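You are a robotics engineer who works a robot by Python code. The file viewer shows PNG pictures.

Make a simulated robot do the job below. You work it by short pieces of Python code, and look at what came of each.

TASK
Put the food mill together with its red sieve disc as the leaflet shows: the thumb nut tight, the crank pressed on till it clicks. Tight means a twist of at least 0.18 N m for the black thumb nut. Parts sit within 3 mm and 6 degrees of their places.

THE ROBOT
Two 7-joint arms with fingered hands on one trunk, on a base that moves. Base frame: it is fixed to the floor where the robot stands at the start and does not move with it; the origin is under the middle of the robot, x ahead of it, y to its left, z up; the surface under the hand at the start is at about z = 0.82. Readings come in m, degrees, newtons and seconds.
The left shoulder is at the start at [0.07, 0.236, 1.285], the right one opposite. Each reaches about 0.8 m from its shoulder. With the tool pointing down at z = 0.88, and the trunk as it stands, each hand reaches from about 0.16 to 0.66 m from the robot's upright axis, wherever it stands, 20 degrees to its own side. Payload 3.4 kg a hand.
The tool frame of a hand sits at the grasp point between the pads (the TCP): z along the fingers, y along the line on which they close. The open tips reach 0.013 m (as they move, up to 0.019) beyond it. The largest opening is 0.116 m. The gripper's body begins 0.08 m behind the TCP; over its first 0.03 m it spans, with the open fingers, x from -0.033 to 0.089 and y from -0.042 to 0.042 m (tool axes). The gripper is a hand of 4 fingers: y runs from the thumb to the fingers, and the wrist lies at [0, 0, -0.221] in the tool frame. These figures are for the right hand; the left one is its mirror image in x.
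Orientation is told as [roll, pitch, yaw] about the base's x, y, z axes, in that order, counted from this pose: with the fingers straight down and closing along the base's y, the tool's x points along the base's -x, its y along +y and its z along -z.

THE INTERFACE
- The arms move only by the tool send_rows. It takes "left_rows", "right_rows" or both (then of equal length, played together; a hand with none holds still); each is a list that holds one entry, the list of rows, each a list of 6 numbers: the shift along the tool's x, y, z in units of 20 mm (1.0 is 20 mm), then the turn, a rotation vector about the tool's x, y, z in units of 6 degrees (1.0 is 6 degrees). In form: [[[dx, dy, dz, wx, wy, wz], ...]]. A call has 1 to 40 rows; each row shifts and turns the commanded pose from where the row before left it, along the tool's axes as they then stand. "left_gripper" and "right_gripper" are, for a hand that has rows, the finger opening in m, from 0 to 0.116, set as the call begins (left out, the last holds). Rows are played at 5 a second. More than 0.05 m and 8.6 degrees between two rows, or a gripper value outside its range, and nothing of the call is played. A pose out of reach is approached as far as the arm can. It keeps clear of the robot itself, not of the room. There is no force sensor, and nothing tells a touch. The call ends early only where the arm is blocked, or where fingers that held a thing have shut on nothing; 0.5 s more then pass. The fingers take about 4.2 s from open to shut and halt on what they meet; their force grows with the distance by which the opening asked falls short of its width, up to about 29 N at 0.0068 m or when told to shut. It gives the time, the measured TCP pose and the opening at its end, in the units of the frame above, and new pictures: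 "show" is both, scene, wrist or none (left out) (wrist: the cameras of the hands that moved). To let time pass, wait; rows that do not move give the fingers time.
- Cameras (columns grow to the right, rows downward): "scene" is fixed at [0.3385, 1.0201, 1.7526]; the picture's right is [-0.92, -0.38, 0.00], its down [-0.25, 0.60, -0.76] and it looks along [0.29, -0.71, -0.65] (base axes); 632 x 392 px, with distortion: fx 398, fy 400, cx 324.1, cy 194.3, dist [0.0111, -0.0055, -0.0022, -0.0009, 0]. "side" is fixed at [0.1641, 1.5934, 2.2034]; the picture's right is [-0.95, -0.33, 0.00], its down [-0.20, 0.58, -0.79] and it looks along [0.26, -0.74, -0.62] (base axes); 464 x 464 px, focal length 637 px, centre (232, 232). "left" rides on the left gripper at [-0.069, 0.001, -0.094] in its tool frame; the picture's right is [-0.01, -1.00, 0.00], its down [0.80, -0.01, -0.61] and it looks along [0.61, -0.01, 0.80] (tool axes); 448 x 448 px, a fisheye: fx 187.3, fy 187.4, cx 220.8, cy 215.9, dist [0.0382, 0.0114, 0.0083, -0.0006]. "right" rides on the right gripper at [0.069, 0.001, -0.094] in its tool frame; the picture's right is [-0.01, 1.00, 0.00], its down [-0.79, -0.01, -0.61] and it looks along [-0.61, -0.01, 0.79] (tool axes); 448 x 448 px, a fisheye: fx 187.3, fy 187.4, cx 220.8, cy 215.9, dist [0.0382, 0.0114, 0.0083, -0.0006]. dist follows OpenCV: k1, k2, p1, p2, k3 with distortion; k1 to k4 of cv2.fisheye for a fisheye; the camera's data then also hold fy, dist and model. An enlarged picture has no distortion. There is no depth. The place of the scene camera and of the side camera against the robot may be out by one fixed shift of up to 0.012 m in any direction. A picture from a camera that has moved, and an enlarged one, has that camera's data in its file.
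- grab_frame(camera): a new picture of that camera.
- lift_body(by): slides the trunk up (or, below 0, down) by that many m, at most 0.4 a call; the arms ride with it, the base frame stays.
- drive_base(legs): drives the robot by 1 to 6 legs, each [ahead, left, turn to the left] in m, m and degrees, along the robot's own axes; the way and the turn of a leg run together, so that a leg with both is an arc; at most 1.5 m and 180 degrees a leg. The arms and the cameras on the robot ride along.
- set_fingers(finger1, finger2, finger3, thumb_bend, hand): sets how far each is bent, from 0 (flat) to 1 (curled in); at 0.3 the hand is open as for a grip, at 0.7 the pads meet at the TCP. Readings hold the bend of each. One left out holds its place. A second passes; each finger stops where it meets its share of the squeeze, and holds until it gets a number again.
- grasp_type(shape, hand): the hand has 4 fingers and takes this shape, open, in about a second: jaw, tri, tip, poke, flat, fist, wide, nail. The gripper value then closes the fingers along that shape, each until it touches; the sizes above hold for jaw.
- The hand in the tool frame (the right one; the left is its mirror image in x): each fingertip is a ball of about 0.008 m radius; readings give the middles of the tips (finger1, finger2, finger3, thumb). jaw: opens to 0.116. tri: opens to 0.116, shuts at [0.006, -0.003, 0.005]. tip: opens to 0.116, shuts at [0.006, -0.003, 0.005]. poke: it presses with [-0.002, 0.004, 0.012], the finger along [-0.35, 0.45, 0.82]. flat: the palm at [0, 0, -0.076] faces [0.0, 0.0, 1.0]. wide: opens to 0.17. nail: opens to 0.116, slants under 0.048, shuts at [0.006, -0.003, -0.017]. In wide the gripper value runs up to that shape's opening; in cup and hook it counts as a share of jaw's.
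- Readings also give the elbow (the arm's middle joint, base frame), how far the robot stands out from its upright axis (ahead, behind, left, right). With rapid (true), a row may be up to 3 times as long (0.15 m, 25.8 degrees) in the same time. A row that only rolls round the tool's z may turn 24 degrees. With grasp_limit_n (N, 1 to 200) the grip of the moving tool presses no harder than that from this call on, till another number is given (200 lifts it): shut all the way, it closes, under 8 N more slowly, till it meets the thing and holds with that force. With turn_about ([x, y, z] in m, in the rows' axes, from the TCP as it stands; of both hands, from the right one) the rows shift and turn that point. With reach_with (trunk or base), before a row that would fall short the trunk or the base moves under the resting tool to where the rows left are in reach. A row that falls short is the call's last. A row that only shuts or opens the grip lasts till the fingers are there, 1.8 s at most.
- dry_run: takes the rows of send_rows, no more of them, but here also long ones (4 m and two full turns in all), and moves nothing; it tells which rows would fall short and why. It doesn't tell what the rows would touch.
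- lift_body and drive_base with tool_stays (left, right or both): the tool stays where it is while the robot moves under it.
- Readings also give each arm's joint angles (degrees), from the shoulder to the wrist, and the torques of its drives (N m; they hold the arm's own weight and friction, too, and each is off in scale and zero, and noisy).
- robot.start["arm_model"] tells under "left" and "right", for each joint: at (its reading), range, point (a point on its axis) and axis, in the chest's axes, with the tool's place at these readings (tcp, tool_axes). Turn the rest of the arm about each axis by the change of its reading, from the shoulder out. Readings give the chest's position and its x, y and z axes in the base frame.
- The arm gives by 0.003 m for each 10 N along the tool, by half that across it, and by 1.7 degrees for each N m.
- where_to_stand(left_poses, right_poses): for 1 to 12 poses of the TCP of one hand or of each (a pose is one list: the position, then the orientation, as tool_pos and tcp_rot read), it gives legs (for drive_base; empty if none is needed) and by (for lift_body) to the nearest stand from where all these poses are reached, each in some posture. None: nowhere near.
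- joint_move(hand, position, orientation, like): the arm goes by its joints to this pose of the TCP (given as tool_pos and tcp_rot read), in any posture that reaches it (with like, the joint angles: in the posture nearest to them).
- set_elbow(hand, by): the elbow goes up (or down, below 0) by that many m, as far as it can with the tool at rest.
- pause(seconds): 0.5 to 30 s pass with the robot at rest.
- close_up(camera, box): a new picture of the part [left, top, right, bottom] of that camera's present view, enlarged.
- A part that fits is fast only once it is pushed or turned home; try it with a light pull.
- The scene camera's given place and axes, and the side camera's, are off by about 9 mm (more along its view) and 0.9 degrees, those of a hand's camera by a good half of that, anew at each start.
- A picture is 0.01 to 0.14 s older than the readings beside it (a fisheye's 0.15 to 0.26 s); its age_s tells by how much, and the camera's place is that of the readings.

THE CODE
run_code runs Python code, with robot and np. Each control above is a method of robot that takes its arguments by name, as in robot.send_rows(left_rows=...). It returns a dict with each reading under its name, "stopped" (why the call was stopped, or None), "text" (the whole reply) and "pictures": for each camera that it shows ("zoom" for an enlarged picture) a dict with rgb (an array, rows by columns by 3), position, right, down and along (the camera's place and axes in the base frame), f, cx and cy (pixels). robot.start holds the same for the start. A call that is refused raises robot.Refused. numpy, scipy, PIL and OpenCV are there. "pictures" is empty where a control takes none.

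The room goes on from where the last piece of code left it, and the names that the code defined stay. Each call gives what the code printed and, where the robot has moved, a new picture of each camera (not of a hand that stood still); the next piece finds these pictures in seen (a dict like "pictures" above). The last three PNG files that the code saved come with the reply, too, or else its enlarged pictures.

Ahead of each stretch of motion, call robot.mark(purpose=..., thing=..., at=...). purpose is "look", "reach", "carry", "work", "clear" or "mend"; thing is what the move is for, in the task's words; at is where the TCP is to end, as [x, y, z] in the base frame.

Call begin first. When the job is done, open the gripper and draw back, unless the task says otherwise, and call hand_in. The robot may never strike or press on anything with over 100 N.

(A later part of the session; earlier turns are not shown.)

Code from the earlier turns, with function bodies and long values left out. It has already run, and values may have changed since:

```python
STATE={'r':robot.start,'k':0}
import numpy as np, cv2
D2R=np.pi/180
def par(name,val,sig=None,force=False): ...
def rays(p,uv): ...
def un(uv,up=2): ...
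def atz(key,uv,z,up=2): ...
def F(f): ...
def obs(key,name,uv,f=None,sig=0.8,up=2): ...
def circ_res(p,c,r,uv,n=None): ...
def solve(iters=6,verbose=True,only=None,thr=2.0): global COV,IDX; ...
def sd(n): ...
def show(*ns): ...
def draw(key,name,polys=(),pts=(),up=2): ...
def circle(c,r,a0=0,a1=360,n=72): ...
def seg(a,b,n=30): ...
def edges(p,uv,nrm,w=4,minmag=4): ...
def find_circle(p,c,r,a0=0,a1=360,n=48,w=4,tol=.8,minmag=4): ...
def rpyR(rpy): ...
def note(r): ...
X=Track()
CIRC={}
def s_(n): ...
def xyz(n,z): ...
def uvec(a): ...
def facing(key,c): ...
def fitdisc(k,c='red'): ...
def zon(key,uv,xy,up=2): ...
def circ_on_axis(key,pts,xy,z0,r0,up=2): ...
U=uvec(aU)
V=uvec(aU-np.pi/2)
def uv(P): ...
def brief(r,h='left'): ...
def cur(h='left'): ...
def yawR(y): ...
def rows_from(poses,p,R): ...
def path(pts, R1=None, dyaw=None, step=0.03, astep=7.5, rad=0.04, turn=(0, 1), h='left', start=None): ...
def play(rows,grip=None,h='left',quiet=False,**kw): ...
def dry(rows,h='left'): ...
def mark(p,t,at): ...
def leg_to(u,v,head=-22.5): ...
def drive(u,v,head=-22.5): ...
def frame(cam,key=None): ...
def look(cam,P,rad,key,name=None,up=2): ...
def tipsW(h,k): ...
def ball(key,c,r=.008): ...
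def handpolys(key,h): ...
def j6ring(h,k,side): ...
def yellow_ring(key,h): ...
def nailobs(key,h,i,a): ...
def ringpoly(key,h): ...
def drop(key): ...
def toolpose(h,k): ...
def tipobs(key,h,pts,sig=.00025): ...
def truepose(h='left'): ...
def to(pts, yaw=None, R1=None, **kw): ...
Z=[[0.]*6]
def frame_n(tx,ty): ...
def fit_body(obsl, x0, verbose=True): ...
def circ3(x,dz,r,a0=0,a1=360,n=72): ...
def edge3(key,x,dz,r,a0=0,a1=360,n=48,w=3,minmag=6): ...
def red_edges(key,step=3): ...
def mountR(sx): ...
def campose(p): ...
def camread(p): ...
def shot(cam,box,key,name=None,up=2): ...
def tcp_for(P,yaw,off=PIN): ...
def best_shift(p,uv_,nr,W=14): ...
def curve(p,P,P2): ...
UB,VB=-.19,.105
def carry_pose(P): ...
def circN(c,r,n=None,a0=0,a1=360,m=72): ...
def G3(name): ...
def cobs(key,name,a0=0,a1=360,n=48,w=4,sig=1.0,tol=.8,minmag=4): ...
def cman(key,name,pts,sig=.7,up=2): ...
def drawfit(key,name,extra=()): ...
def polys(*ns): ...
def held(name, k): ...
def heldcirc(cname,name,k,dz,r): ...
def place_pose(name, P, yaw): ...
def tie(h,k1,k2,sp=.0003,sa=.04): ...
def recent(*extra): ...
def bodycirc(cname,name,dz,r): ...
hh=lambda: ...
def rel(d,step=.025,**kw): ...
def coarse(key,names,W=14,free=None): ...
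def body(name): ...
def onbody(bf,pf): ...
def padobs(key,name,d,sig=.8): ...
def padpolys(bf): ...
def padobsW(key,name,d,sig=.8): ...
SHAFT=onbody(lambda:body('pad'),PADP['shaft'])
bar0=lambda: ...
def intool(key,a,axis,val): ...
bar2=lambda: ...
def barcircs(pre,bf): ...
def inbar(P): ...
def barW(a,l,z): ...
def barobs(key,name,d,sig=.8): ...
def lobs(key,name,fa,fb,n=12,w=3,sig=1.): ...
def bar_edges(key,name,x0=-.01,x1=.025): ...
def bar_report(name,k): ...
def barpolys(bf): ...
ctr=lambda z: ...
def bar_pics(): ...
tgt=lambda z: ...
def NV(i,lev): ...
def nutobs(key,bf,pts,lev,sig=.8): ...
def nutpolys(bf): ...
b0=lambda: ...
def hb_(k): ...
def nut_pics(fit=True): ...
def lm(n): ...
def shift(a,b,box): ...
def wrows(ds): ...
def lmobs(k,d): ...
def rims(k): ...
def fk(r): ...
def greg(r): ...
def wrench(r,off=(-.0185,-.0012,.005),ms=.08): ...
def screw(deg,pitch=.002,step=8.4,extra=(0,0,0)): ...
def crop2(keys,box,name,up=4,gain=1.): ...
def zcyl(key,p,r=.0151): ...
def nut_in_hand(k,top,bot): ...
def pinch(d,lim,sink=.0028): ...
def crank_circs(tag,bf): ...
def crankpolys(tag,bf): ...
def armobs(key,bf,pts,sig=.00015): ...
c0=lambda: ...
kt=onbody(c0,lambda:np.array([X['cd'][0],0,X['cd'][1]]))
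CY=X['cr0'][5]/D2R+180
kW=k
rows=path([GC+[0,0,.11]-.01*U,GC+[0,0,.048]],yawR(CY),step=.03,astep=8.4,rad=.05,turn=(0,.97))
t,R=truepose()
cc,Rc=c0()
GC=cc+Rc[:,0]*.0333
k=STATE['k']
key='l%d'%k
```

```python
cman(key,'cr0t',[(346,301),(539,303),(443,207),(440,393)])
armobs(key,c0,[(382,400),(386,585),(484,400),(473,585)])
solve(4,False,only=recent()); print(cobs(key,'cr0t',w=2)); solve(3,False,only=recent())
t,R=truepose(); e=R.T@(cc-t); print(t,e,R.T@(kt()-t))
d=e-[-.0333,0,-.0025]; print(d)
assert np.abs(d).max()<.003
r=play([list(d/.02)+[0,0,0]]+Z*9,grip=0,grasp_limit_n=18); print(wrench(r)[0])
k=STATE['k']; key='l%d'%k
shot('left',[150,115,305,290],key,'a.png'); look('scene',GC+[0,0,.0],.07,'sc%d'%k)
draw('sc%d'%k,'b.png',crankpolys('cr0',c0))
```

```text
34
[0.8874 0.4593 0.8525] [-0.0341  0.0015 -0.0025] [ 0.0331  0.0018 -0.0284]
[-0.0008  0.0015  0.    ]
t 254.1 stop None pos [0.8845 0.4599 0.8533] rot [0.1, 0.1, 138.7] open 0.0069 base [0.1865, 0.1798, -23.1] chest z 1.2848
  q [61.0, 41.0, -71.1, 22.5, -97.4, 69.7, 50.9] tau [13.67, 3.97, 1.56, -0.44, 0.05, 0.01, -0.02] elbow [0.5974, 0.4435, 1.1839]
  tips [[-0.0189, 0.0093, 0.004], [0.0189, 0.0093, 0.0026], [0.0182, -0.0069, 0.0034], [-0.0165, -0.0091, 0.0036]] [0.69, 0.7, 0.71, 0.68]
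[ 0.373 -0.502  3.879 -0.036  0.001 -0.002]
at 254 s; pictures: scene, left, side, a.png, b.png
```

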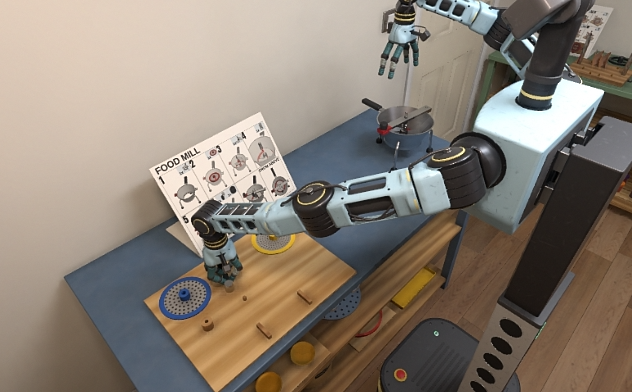

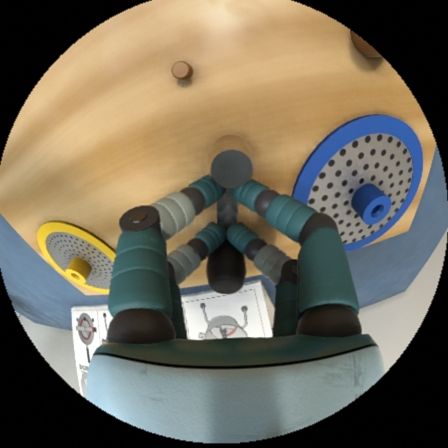

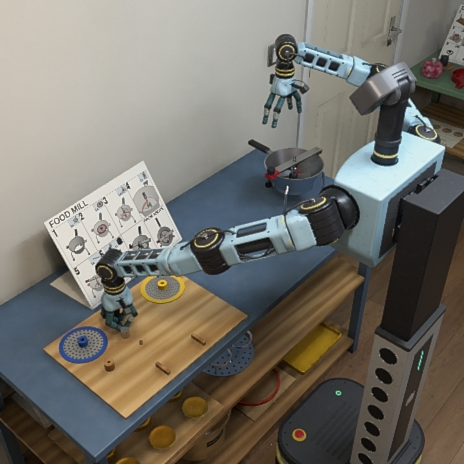

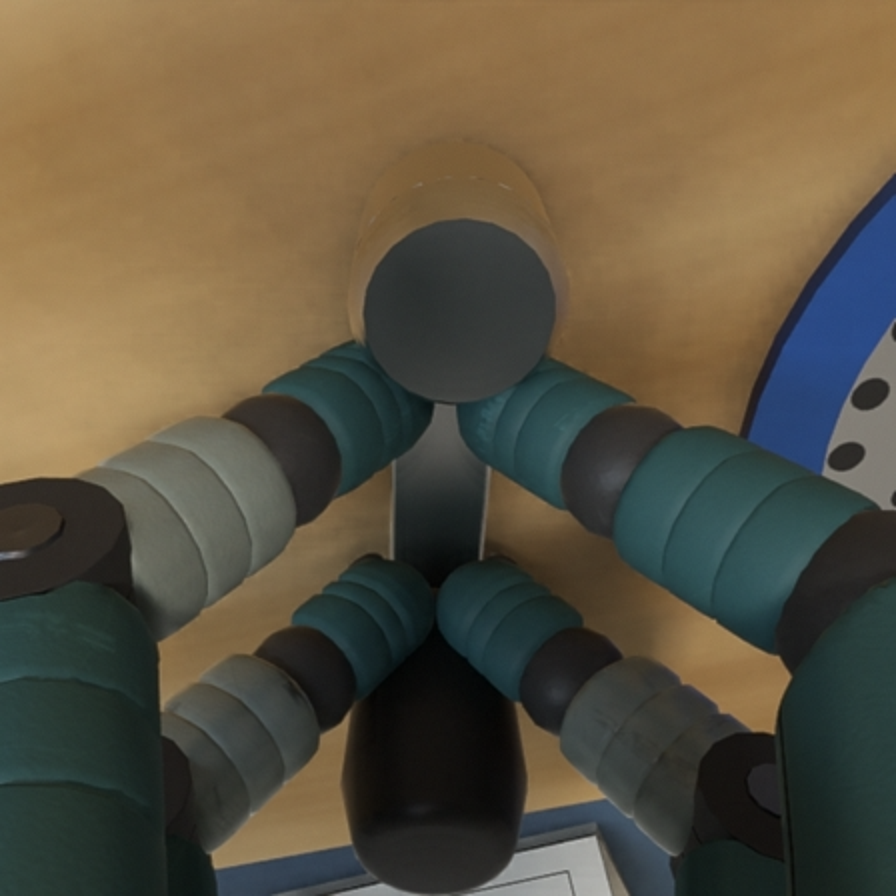

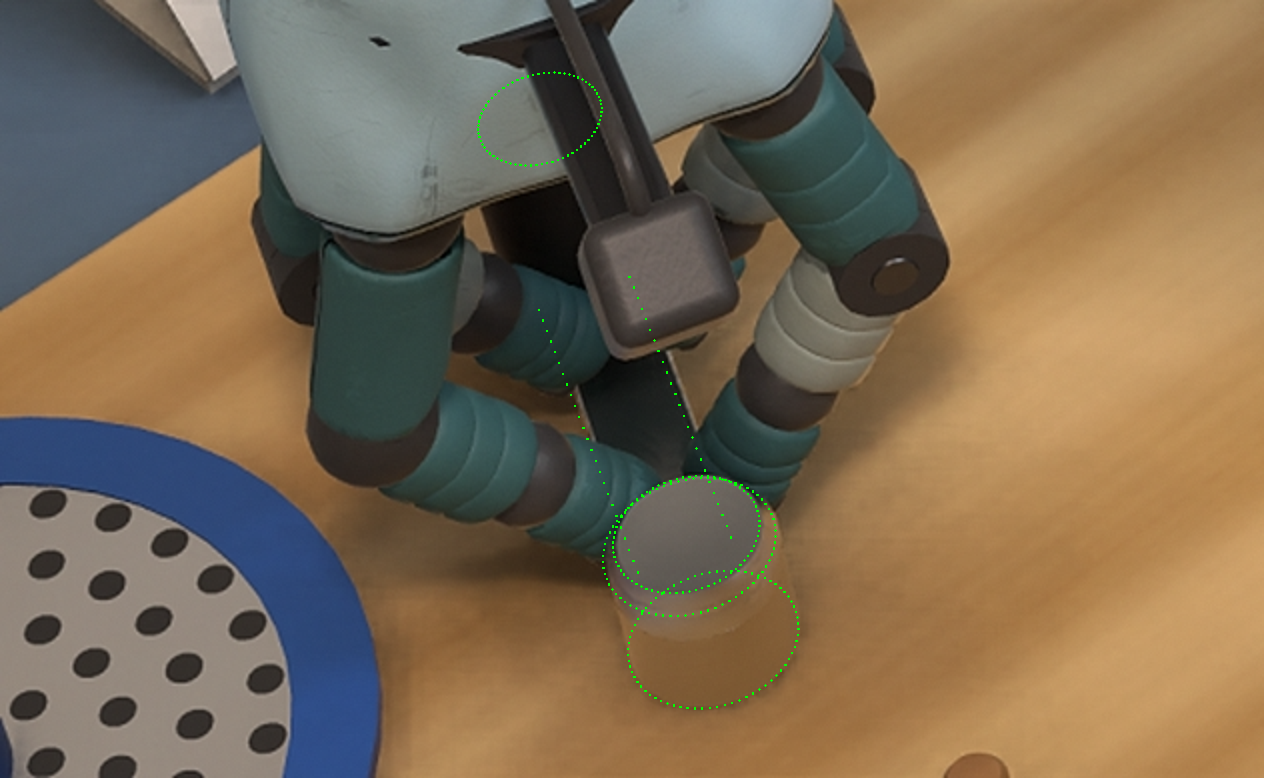

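```python
SH=SHAFT()
mark('carry','crank',SH+.033*np.array([np.cos(151.5*D2R),np.sin(151.5*D2R),0])+[0,0,.006])
r=play(rel([0,0,.02],step=.007)); print(wrench(r)[0])
ko=k;k=STATE['k']; key='l%d'%k
shot('left',[150,115,305,290],key,'a.png'); look('side',GC+[0,0,.01],.07,'sd%d'%k,'b.png'); look('right',GC+[0,0,.01],.07,'rz%d'%k,'c.png')
```

```text
t 255.5 stop None pos [0.884  0.4567 0.8741] rot [0.1, 0.1, 138.7] open 0.0067 base [0.1865, 0.1798, -23.1] chest z 1.2848
  q [61.2, 47.0, -71.5, 33.6, -98.0, 72.1, 56.5] tau [12.76, 4.87, 2.17, -0.17, 0.02, 0.08, 0.03] elbow [0.5919, 0.4703, 1.1909]
  tips [[-0.0189, 0.0093, 0.004], [0.0189, 0.0093, 0.0026], [0.0194, -0.0074, 0.0039], [-0.0177, -0.0084, 0.0031]] [0.69, 0.7, 0.71, 0.68]
[-0.001 -0.124  3.001 -0.024 -0.001  0.042]
at 256 s; pictures: scene, left, side, a.png, b.png, c.png
```

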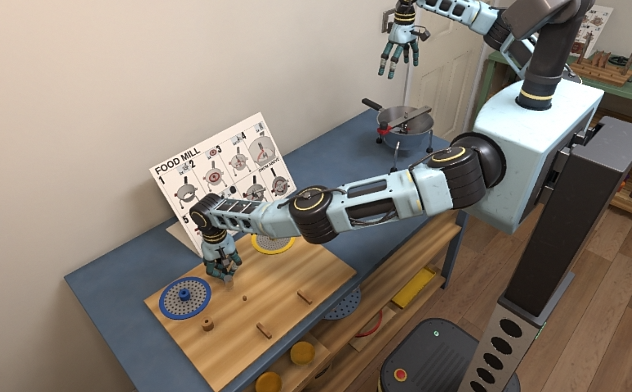

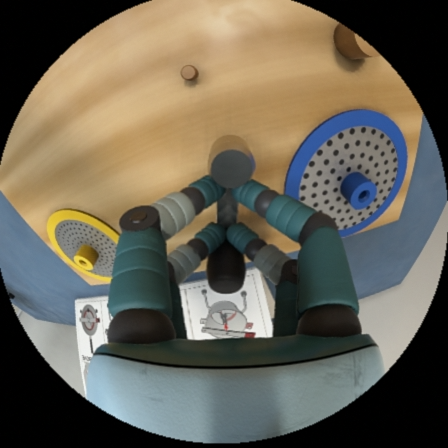

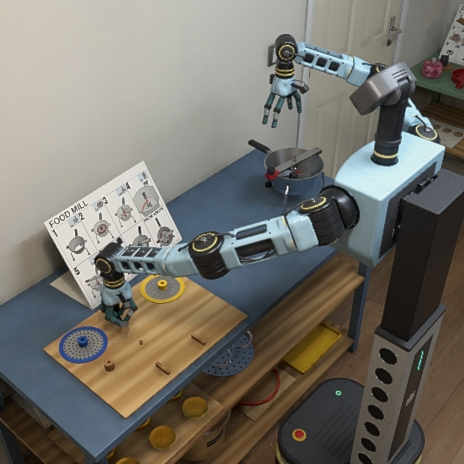

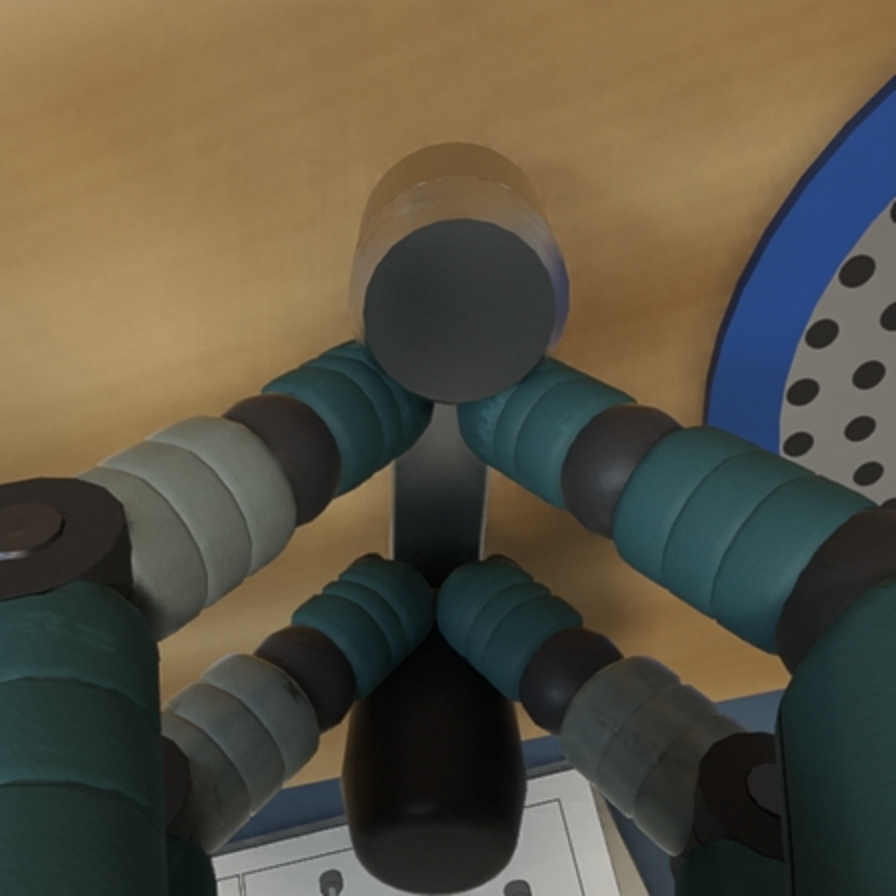

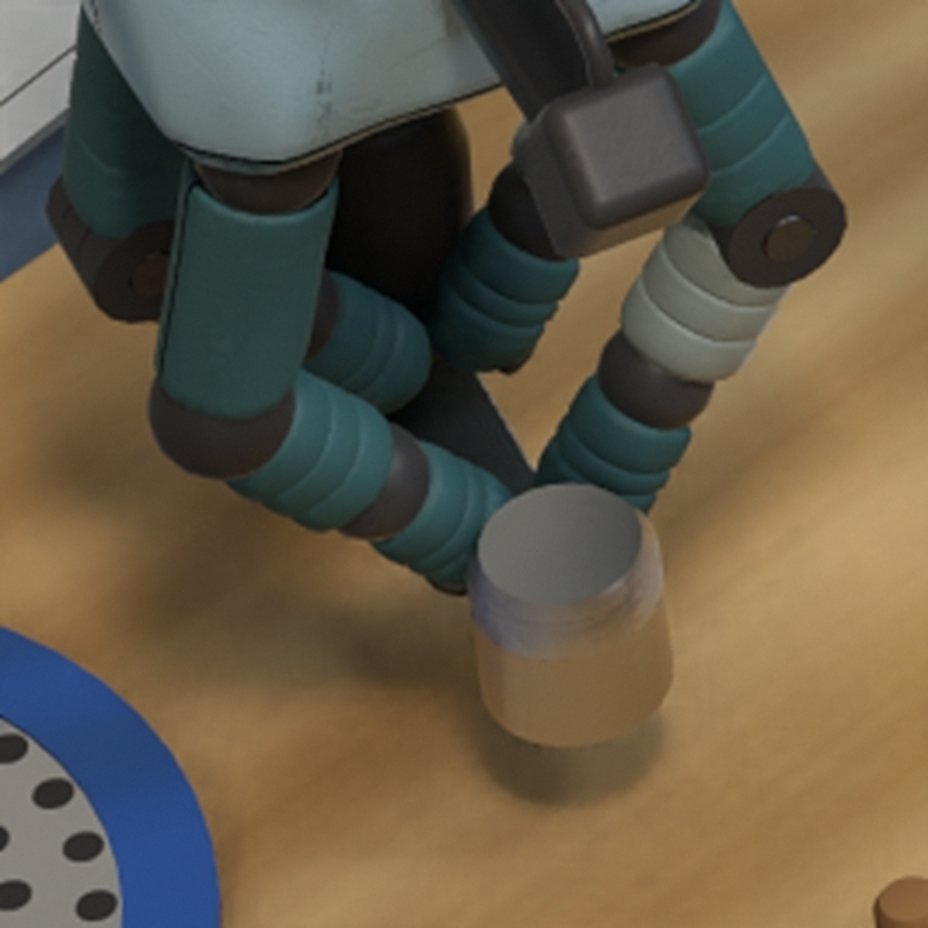

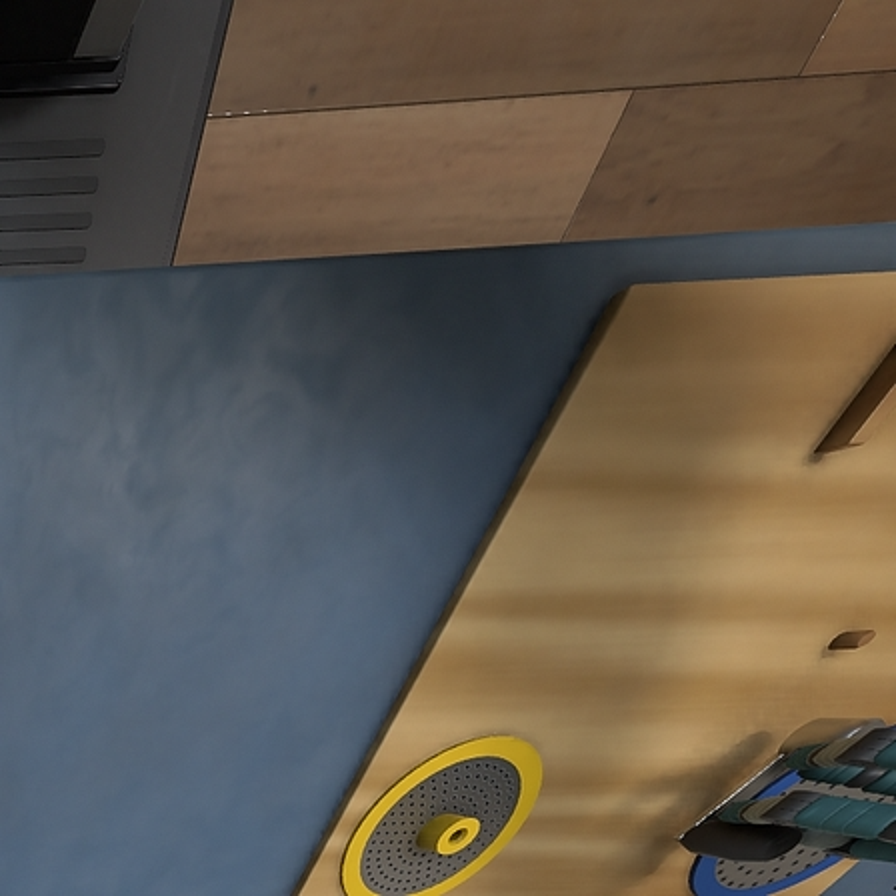

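```python
par('hc',[-.0333,-.001,-.004,0,0,0],[.004,.004,.004,.05,.05,.05])
def hc_(k,name='hc'):
    def f():
        c,R=held(name,k); return c,R@np.diag([-1.,-1,1])
    return f
crank_circs('hc%d'%k,hc_(k)); cman(key,'hc%dt'%k,[(364,311),(556,311),(461,219),(455,403)]); cman(key,'hc%db'%k,[(455,142),(400,163),(510,161)]); armobs(key,hc_(k),[(393,470),(392,550),(488,470),(482,555)])
solve(5,False,only=['hc']); print(cobs(key,'hc%dt'%k,w=1.5)); solve(3,False,only=['hc']); print(X['hc']); kC=k
UB=-.19
P,R1=place_pose('hc',SH+[0,0,.026+.034],-28.5); Pc=carry_pose(P); print(P,Pc)
t,R=cur()
rows=path([t+[0,0,.07]-.02*U-.015*V,Pc],R1,step=.026,astep=8,rad=.05,turn=(.05,1)); print(len(rows)); dry(rows)
r=play(rows)
k=STATE['k']; shot('left',[150,115,305,290],'l%d'%k); crank_circs('hc%d'%k,hc_(k)); draw('l%d'%k,'a.png',crankpolys('hc%d'%k,hc_(k)))
```

```text
43
[-0.0329 -0.0005 -0.0025  0.0119  0.0181  0.02  ]
[ 0.5499 -0.3322  1.0678] [0.7122 0.0633 1.0678]
26
26 rows: every row is in reach
left fingertips at the last pose, as now bent (base frame): [[0.734, 0.065, 1.064], [0.7, 0.081, 1.065], [0.693, 0.067, 1.063], [0.725, 0.048, 1.065]]
t 262.3 stop None pos [0.7121 0.0624 1.0675] rot [0.7, -1.0, -27.2] open 0.0067 base [0.1865, 0.1798, -23.1] chest z 1.2841
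  q [82.3, 25.0, -78.5, 82.9, -99.3, 97.1, -37.6] tau [14.93, -0.2, 4.24, 0.08, -0.01, 0.0, 0.01] elbow [0.6218, 0.3568, 1.2563]
  tips [[-0.0187, 0.0094, 0.0041], [0.0187, 0.0084, 0.0034], [0.0194, -0.0074, 0.0039], [-0.0177, -0.0084, 0.0031]] [0.7, 0.7, 0.71, 0.68]
at 262 s; pictures: scene, left, side, a.png
```

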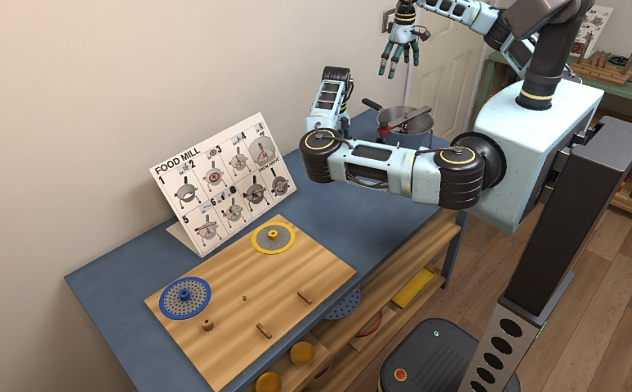

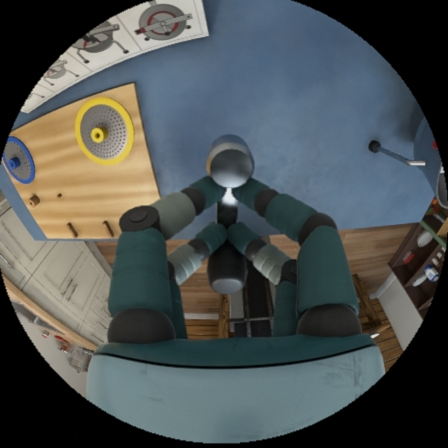

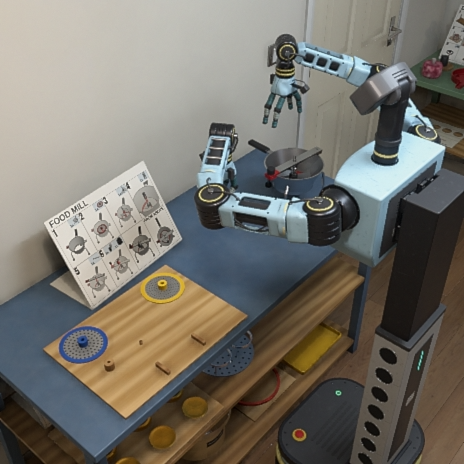

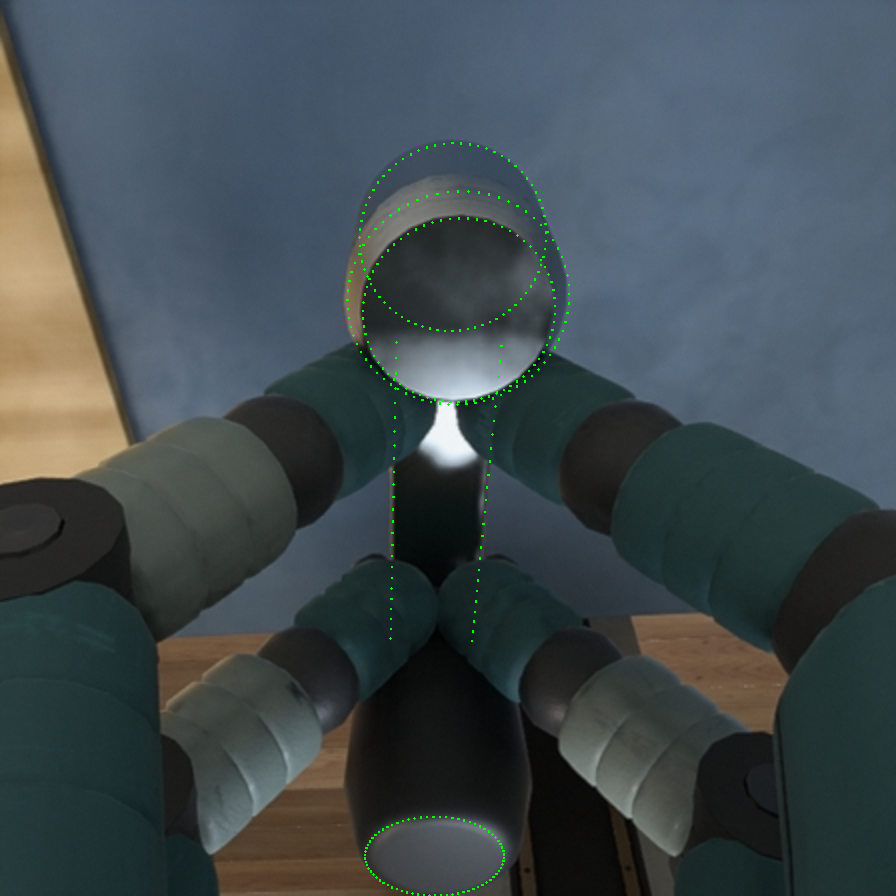

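```python
r=drive(UB,VB); print(wrench(r)[0])
k=STATE['k']
def crank_pics(dz=.015,rad=.05):
    k=STATE['k']; shot('left',[150,100,305,300],'l%d'%k); shot('left',[195,115,270,195],'lz%d'%k); shot('left',[90,20,360,270],'lw%d'%k)
    look('scene',SH+[-.02,.01,dz],rad,'sc%d'%k); look('right',SH+[-.02,.01,dz],rad+.01,'rz%d'%k); shot('right',[300,100,400,205],'r%d'%k)
    return k
crank_pics(.025)
crank_circs('hc%d'%k,hc_(k))
for kk,f in (('l%d'%k,'a.png'),('sc%d'%k,'b.png'),('rz%d'%k,'c.png')): draw(kk,f,crankpolys('hc%d'%k,hc_(k))+[circN(SH,.0036)]+polys('rimo','rimi'))
```

```text
leg [ 0.0059 -0.4275  0.    ] uv [-0.1793  0.109 ]
t 265.9 stop None pos [ 0.5517 -0.3296  1.0681] rot [0.6, -0.9, -27.4] open 0.0067 base [0.032, -0.2074, -23.4] chest z 1.285
  q [82.4, 25.0, -78.5, 82.9, -99.3, 97.1, -37.7] tau [14.89, 0.03, 4.3, 0.29, 0.01, -0.01, -0.02] elbow [0.4612, -0.033, 1.2587]
  tips [[-0.0187, 0.0094, 0.0041], [0.0184, 0.0095, 0.003], [0.0198, -0.0082, 0.0042], [-0.018, -0.0089, 0.0037]] [0.69, 0.7, 0.7, 0.68]
[-0.066  0.036 -0.256 -0.01  -0.011 -0.013]
at 266 s; pictures: scene, right, left, side, a.png, b.png, c.png
```

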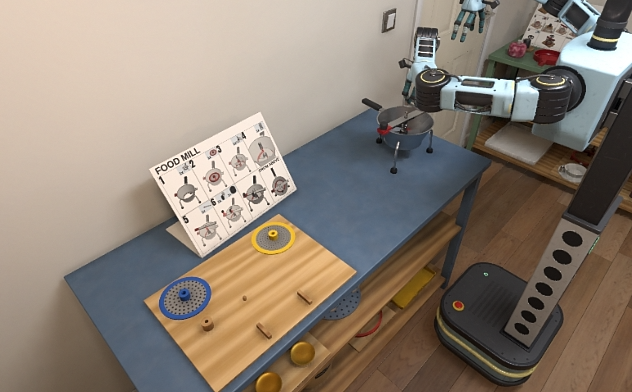

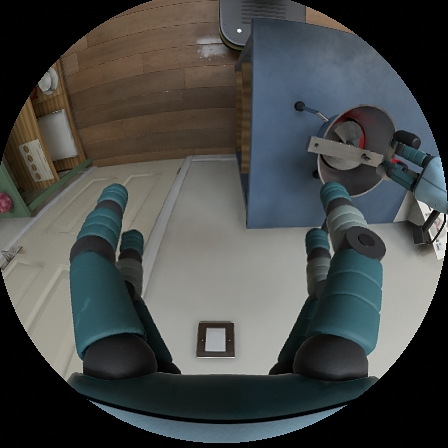

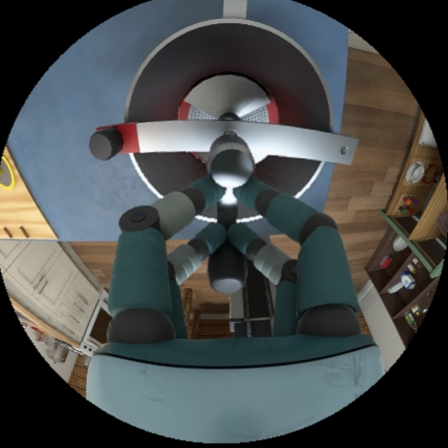

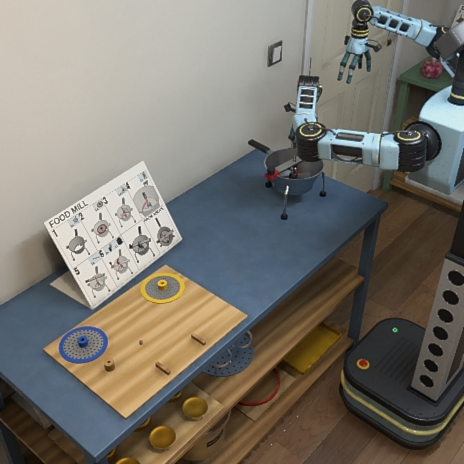

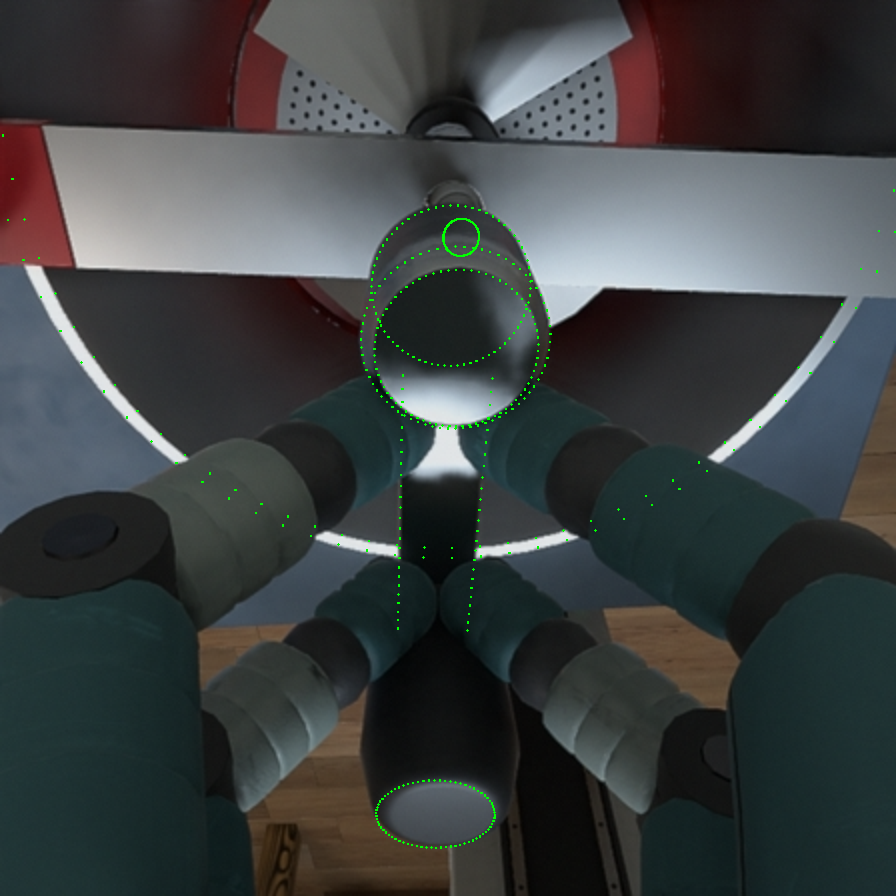

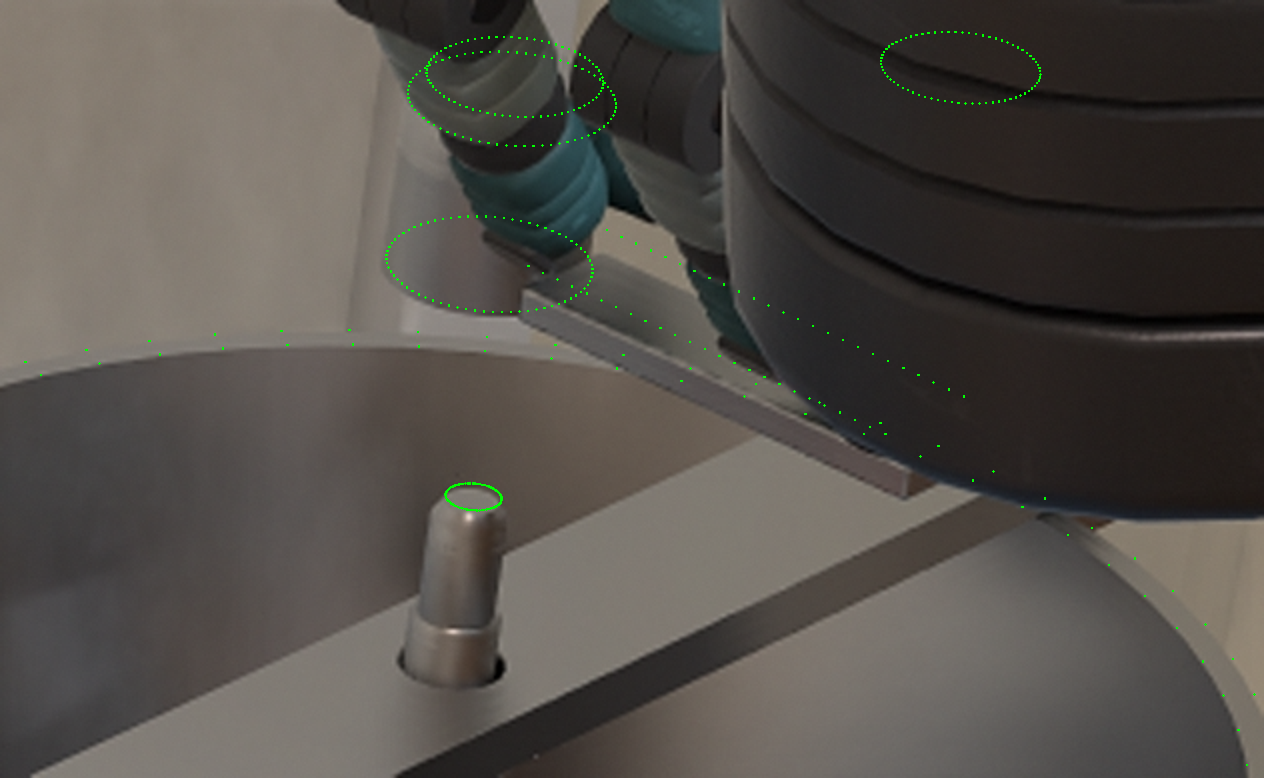

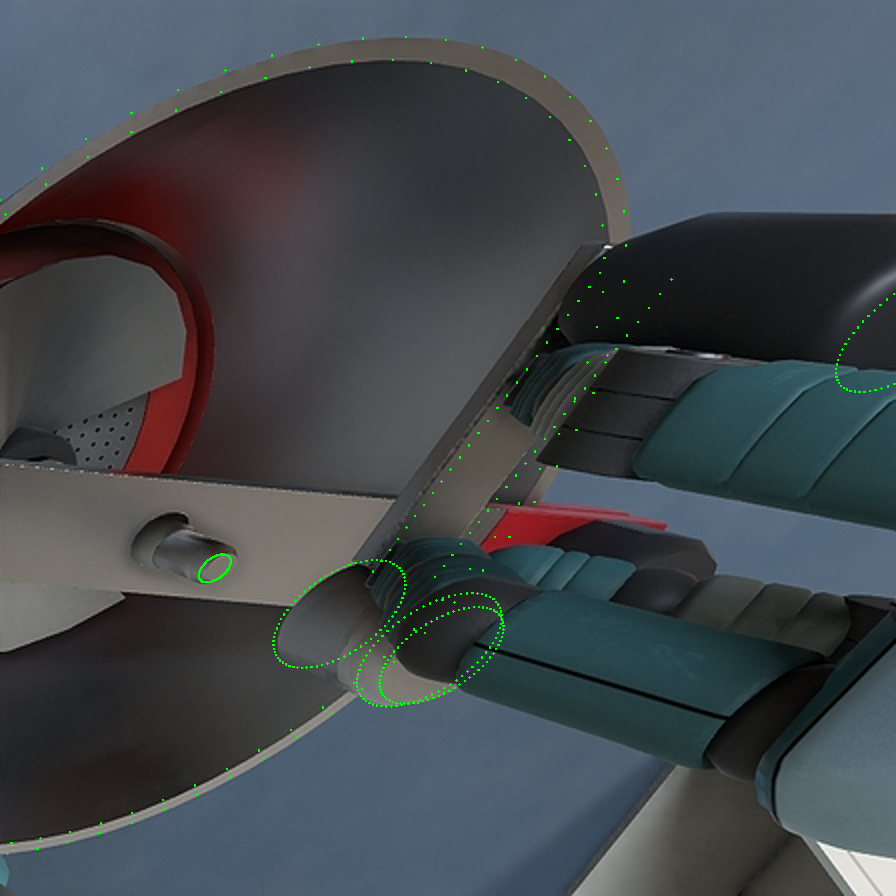

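```python
par('bowl2',X['bowl'][:2].copy(),[.002,.002]); par('sh2',SH.copy(),[.002,.002,.0005])
EZ_=np.array([0,0,1.])
CIRC['rimo2']=lambda:(np.r_[X['bowl2'],s_('z_rim')],s_('r_rimo'),EZ_); CIRC['rimi2']=lambda:(np.r_[X['bowl2'],s_('z_rim')],s_('r_rimi'),EZ_); CIRC['sht']=lambda:(X['sh2'],s_('r_st'),EZ_)
print(CIRC['rimo'](),CIRC['rimi']())
print([cobs('scW%d'%kW,n,w=2,n=96) for n in('rimo2','rimi2')]); solve(3,False,only=['bowl2']); print(X['bowl2'],X['bowl'])
print([cobs(p+str(k),n,w=2) for n in('rimo2','rimi2') for p in ('r','lw','rz')])
solve(4,False,only=recent('b_%d'%STATE['b']))
print([cobs(p+str(k),n,w=1.6,n=72) for n in('rimo2','rimi2') for p in ('r','lw','rz')])
solve(4,False,only=recent('b_%d'%STATE['b']))
shot('right',[352,143,398,183],'rq%d'%k)
X['cd'][4]=-.022
for kk,f in (('lw%d'%k,'a.png'),('lz%d'%k,'b.png'),('rq%d'%k,'c.png')): draw(kk,f,crankpolys('hc%d'%k,hc_(k))+polys('rimo2','rimi2','sht'))
```

```text
(array([ 0.5786, -0.3464,  0.9787]), np.float64(0.10807549134454285)) (array([ 0.5786, -0.3464,  0.9787]), np.float64(0.10395490279106431))
[68, 68]
[ 0.5791 -0.3459] [ 0.5786 -0.3464  1.073 ]
[30, 16, 22, 32, 35, 21]
[50, 31, 30, 49, 52, 33]
at 266 s; pictures: a.png, b.png, c.png
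```

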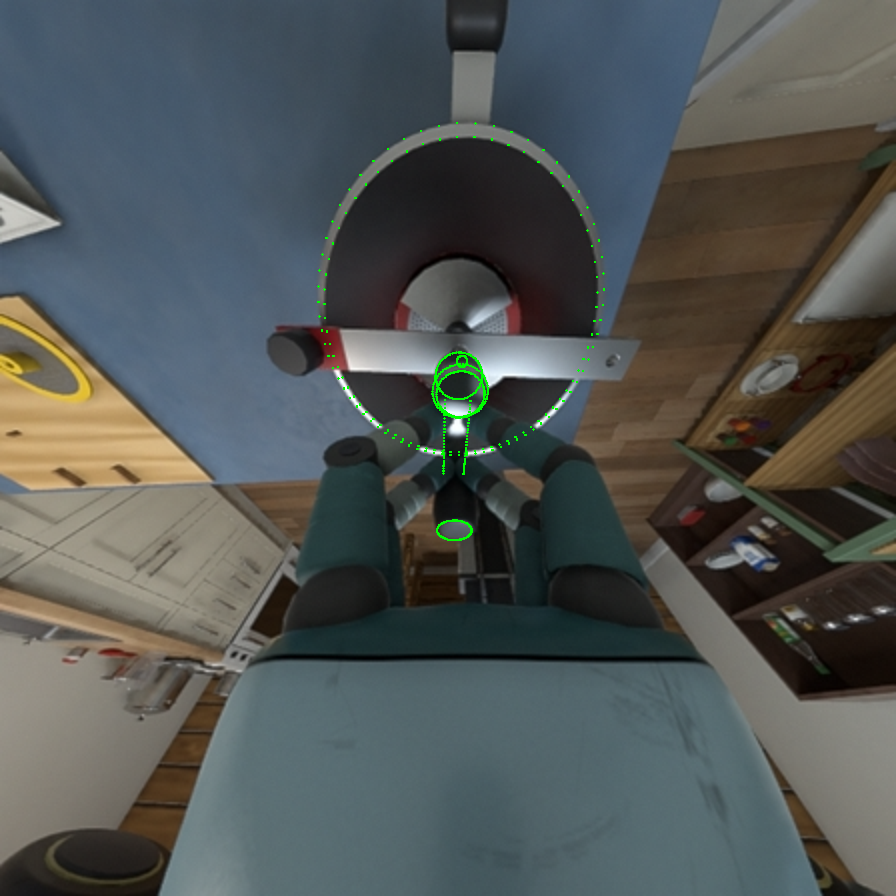

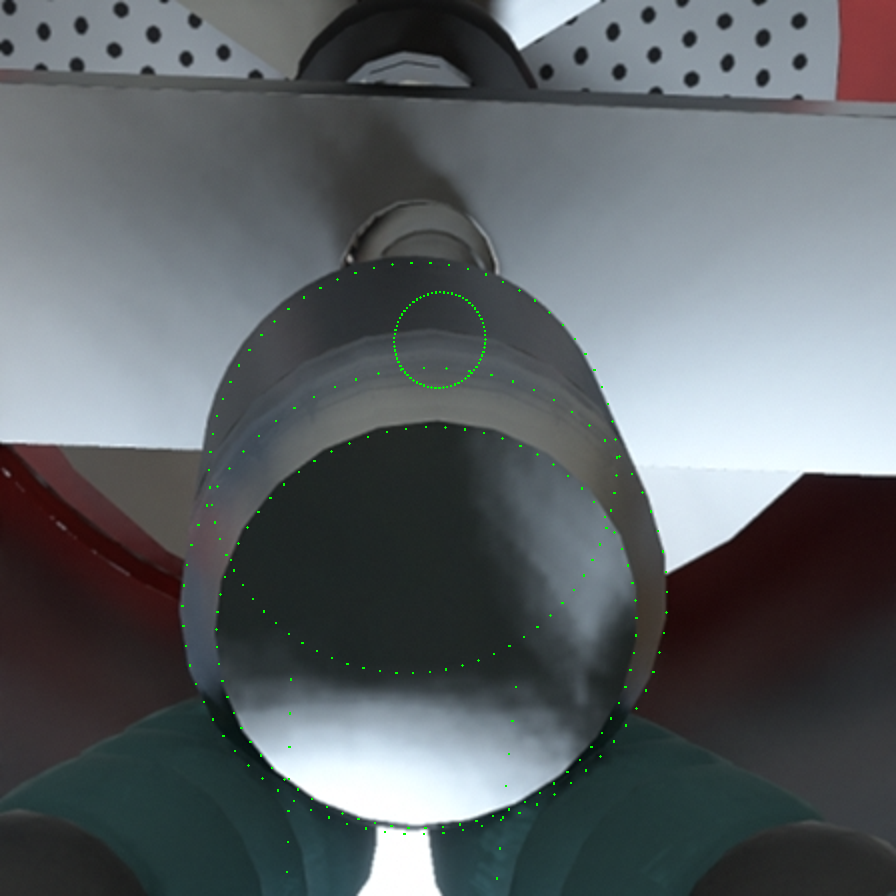

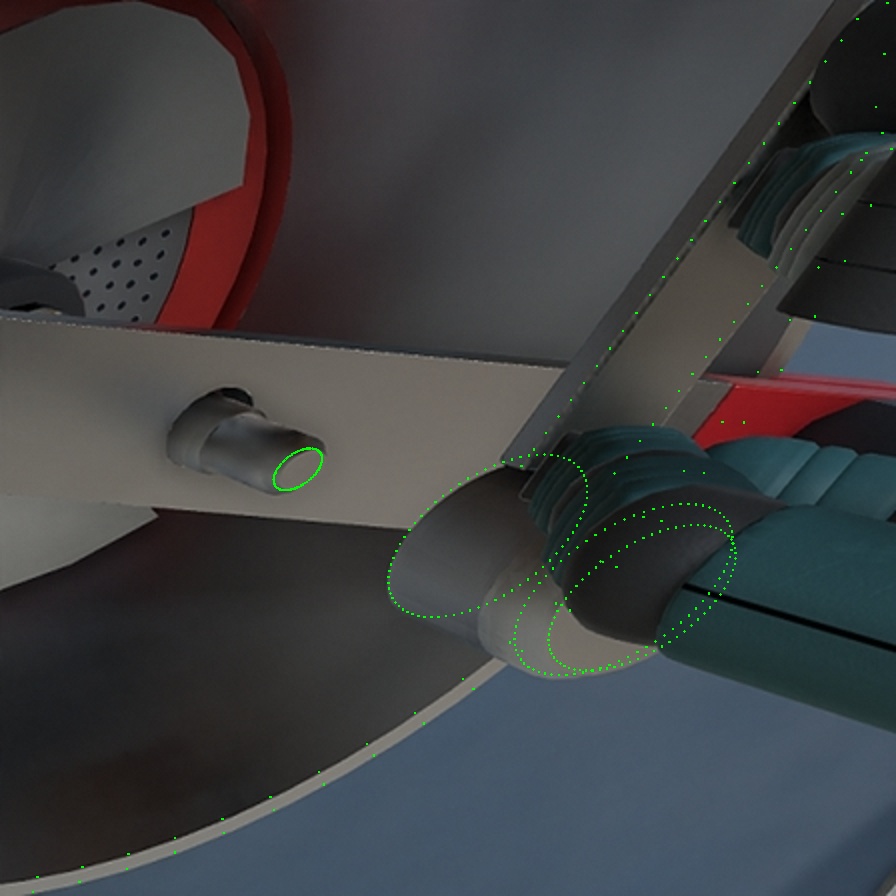

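```python
par('hc2',X['hc'].copy(),[.002,.002,.002,.04,.04,.04]); par('ca',[.073,.010,.0076],[.004,.002,.0004])
h2=lambda k:hc_(k,'hc2')
def AC(k,end,side,top): return onbody(h2(k),lambda:np.array([X['ca'][0 if end else 1],side*X['ca'][2],X['cd'][4] if top else -X['cd'][5]]))
tg='h2_%d'%k; crank_circs(tg,h2(k))
cman('lz%d'%k,tg+'t',[(436,421),(215,620),(637,610),(420,824)],1.); cman('lz%d'%k,tg+'b',[(420,257),(300,290),(230,370),(540,298),(585,355)],1.)
obs('sc%d'%k,'e_b',(907,499),AC(k,1,-1,0),.8); obs('sc%d'%k,'e_t',(909,473),AC(k,1,-1,1),1.); obs('sc%d'%k,'j_b',(522,318),AC(k,0,-1,0),1.); obs('sc%d'%k,'j_t',(524,291),AC(k,0,-1,1),1.)
obs('rz%d'%k,'e_b',(582,245),AC(k,1,1,0),.8); obs('rq%d'%k,'j_b',(501,459),AC(k,0,1,0),1.)
cman('sc%d'%k,tg+'b',[(440,306),(490,314),(405,288)],1.); cman('rq%d'%k,tg+'b',[(390,575),(420,520),(470,480)],1.)
obs('sc%d'%k,'sh',(470,499),lambda:X['sh2'],.7); obs('rq%d'%k,'sh',(301,471),lambda:X['sh2'],.7); obs('scZ%d'%kW,'sh',(650,279),lambda:X['sh2'],1.)
solve(5,False,only=recent('hc2','ca','cd','sh2','cr0'))
print(cobs('lz%d'%k,tg+'t',w=2),cobs('l%d'%k,tg+'k',w=2),cobs('rq%d'%k,'sht',w=1.2))
solve(5,True,only=recent('hc2','ca','cd','sh2','cr0','hc')); print(X['hc2'],X['ca'],X['cd'],X['sh2'])
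cn,Rn=h2(k)(); print(cn-Rn[:,2]*X['cd'][5]-X['sh2'],Rn[:,2],np.degrees(np.arctan2(Rn[1,0],Rn[0,0])))
for kk,f in (('l%d'%k,'a.png'),('sc%d'%k,'b.png'),('rq%d'%k,'c.png')): draw(kk,f,crankpolys(tg,h2(k))+polys('rimo2','rimi2','sht'))
```

```text
47 21 33
chi2 1598.0 n 7122 big: [(('rz68', 'c_stud'), 2.0), (('sc69', 'nv1_8'), 2.2), (('sc69', 'nv1_0'), 2.4), (('sc69', 'nv1_11'), 2.1), (('rz69', 'nv1_0'), 2.6), (('rz69', 'nv1_2'), 2.4), (('rz69', 'nv1_3'), 2.9), (('sc71', 'nv1_0'), 2.0), (('rz71', 'nv1_3'), 2.1), (('crS', 'arm1'), 4.6), (('crD', 'arm1'), 7.7), (('l98', 'arm2'), 2.1), (('l99', 'arm3'), 3.1)]
[-0.0331 -0.0004 -0.0025  0.0017  0.0135  0.0081] [0.0745 0.0125 0.0075] [ 0.0665  0.0268  0.0087  0.0076 -0.0212  0.0253  0.0131] [ 0.5792 -0.347   1.0109]
[0.0019 0.0023 0.0343] [-0.0073 -0.0062  1.    ] 152.11946977099035
at 266 s; pictures: a.png, b.png, c.png
```

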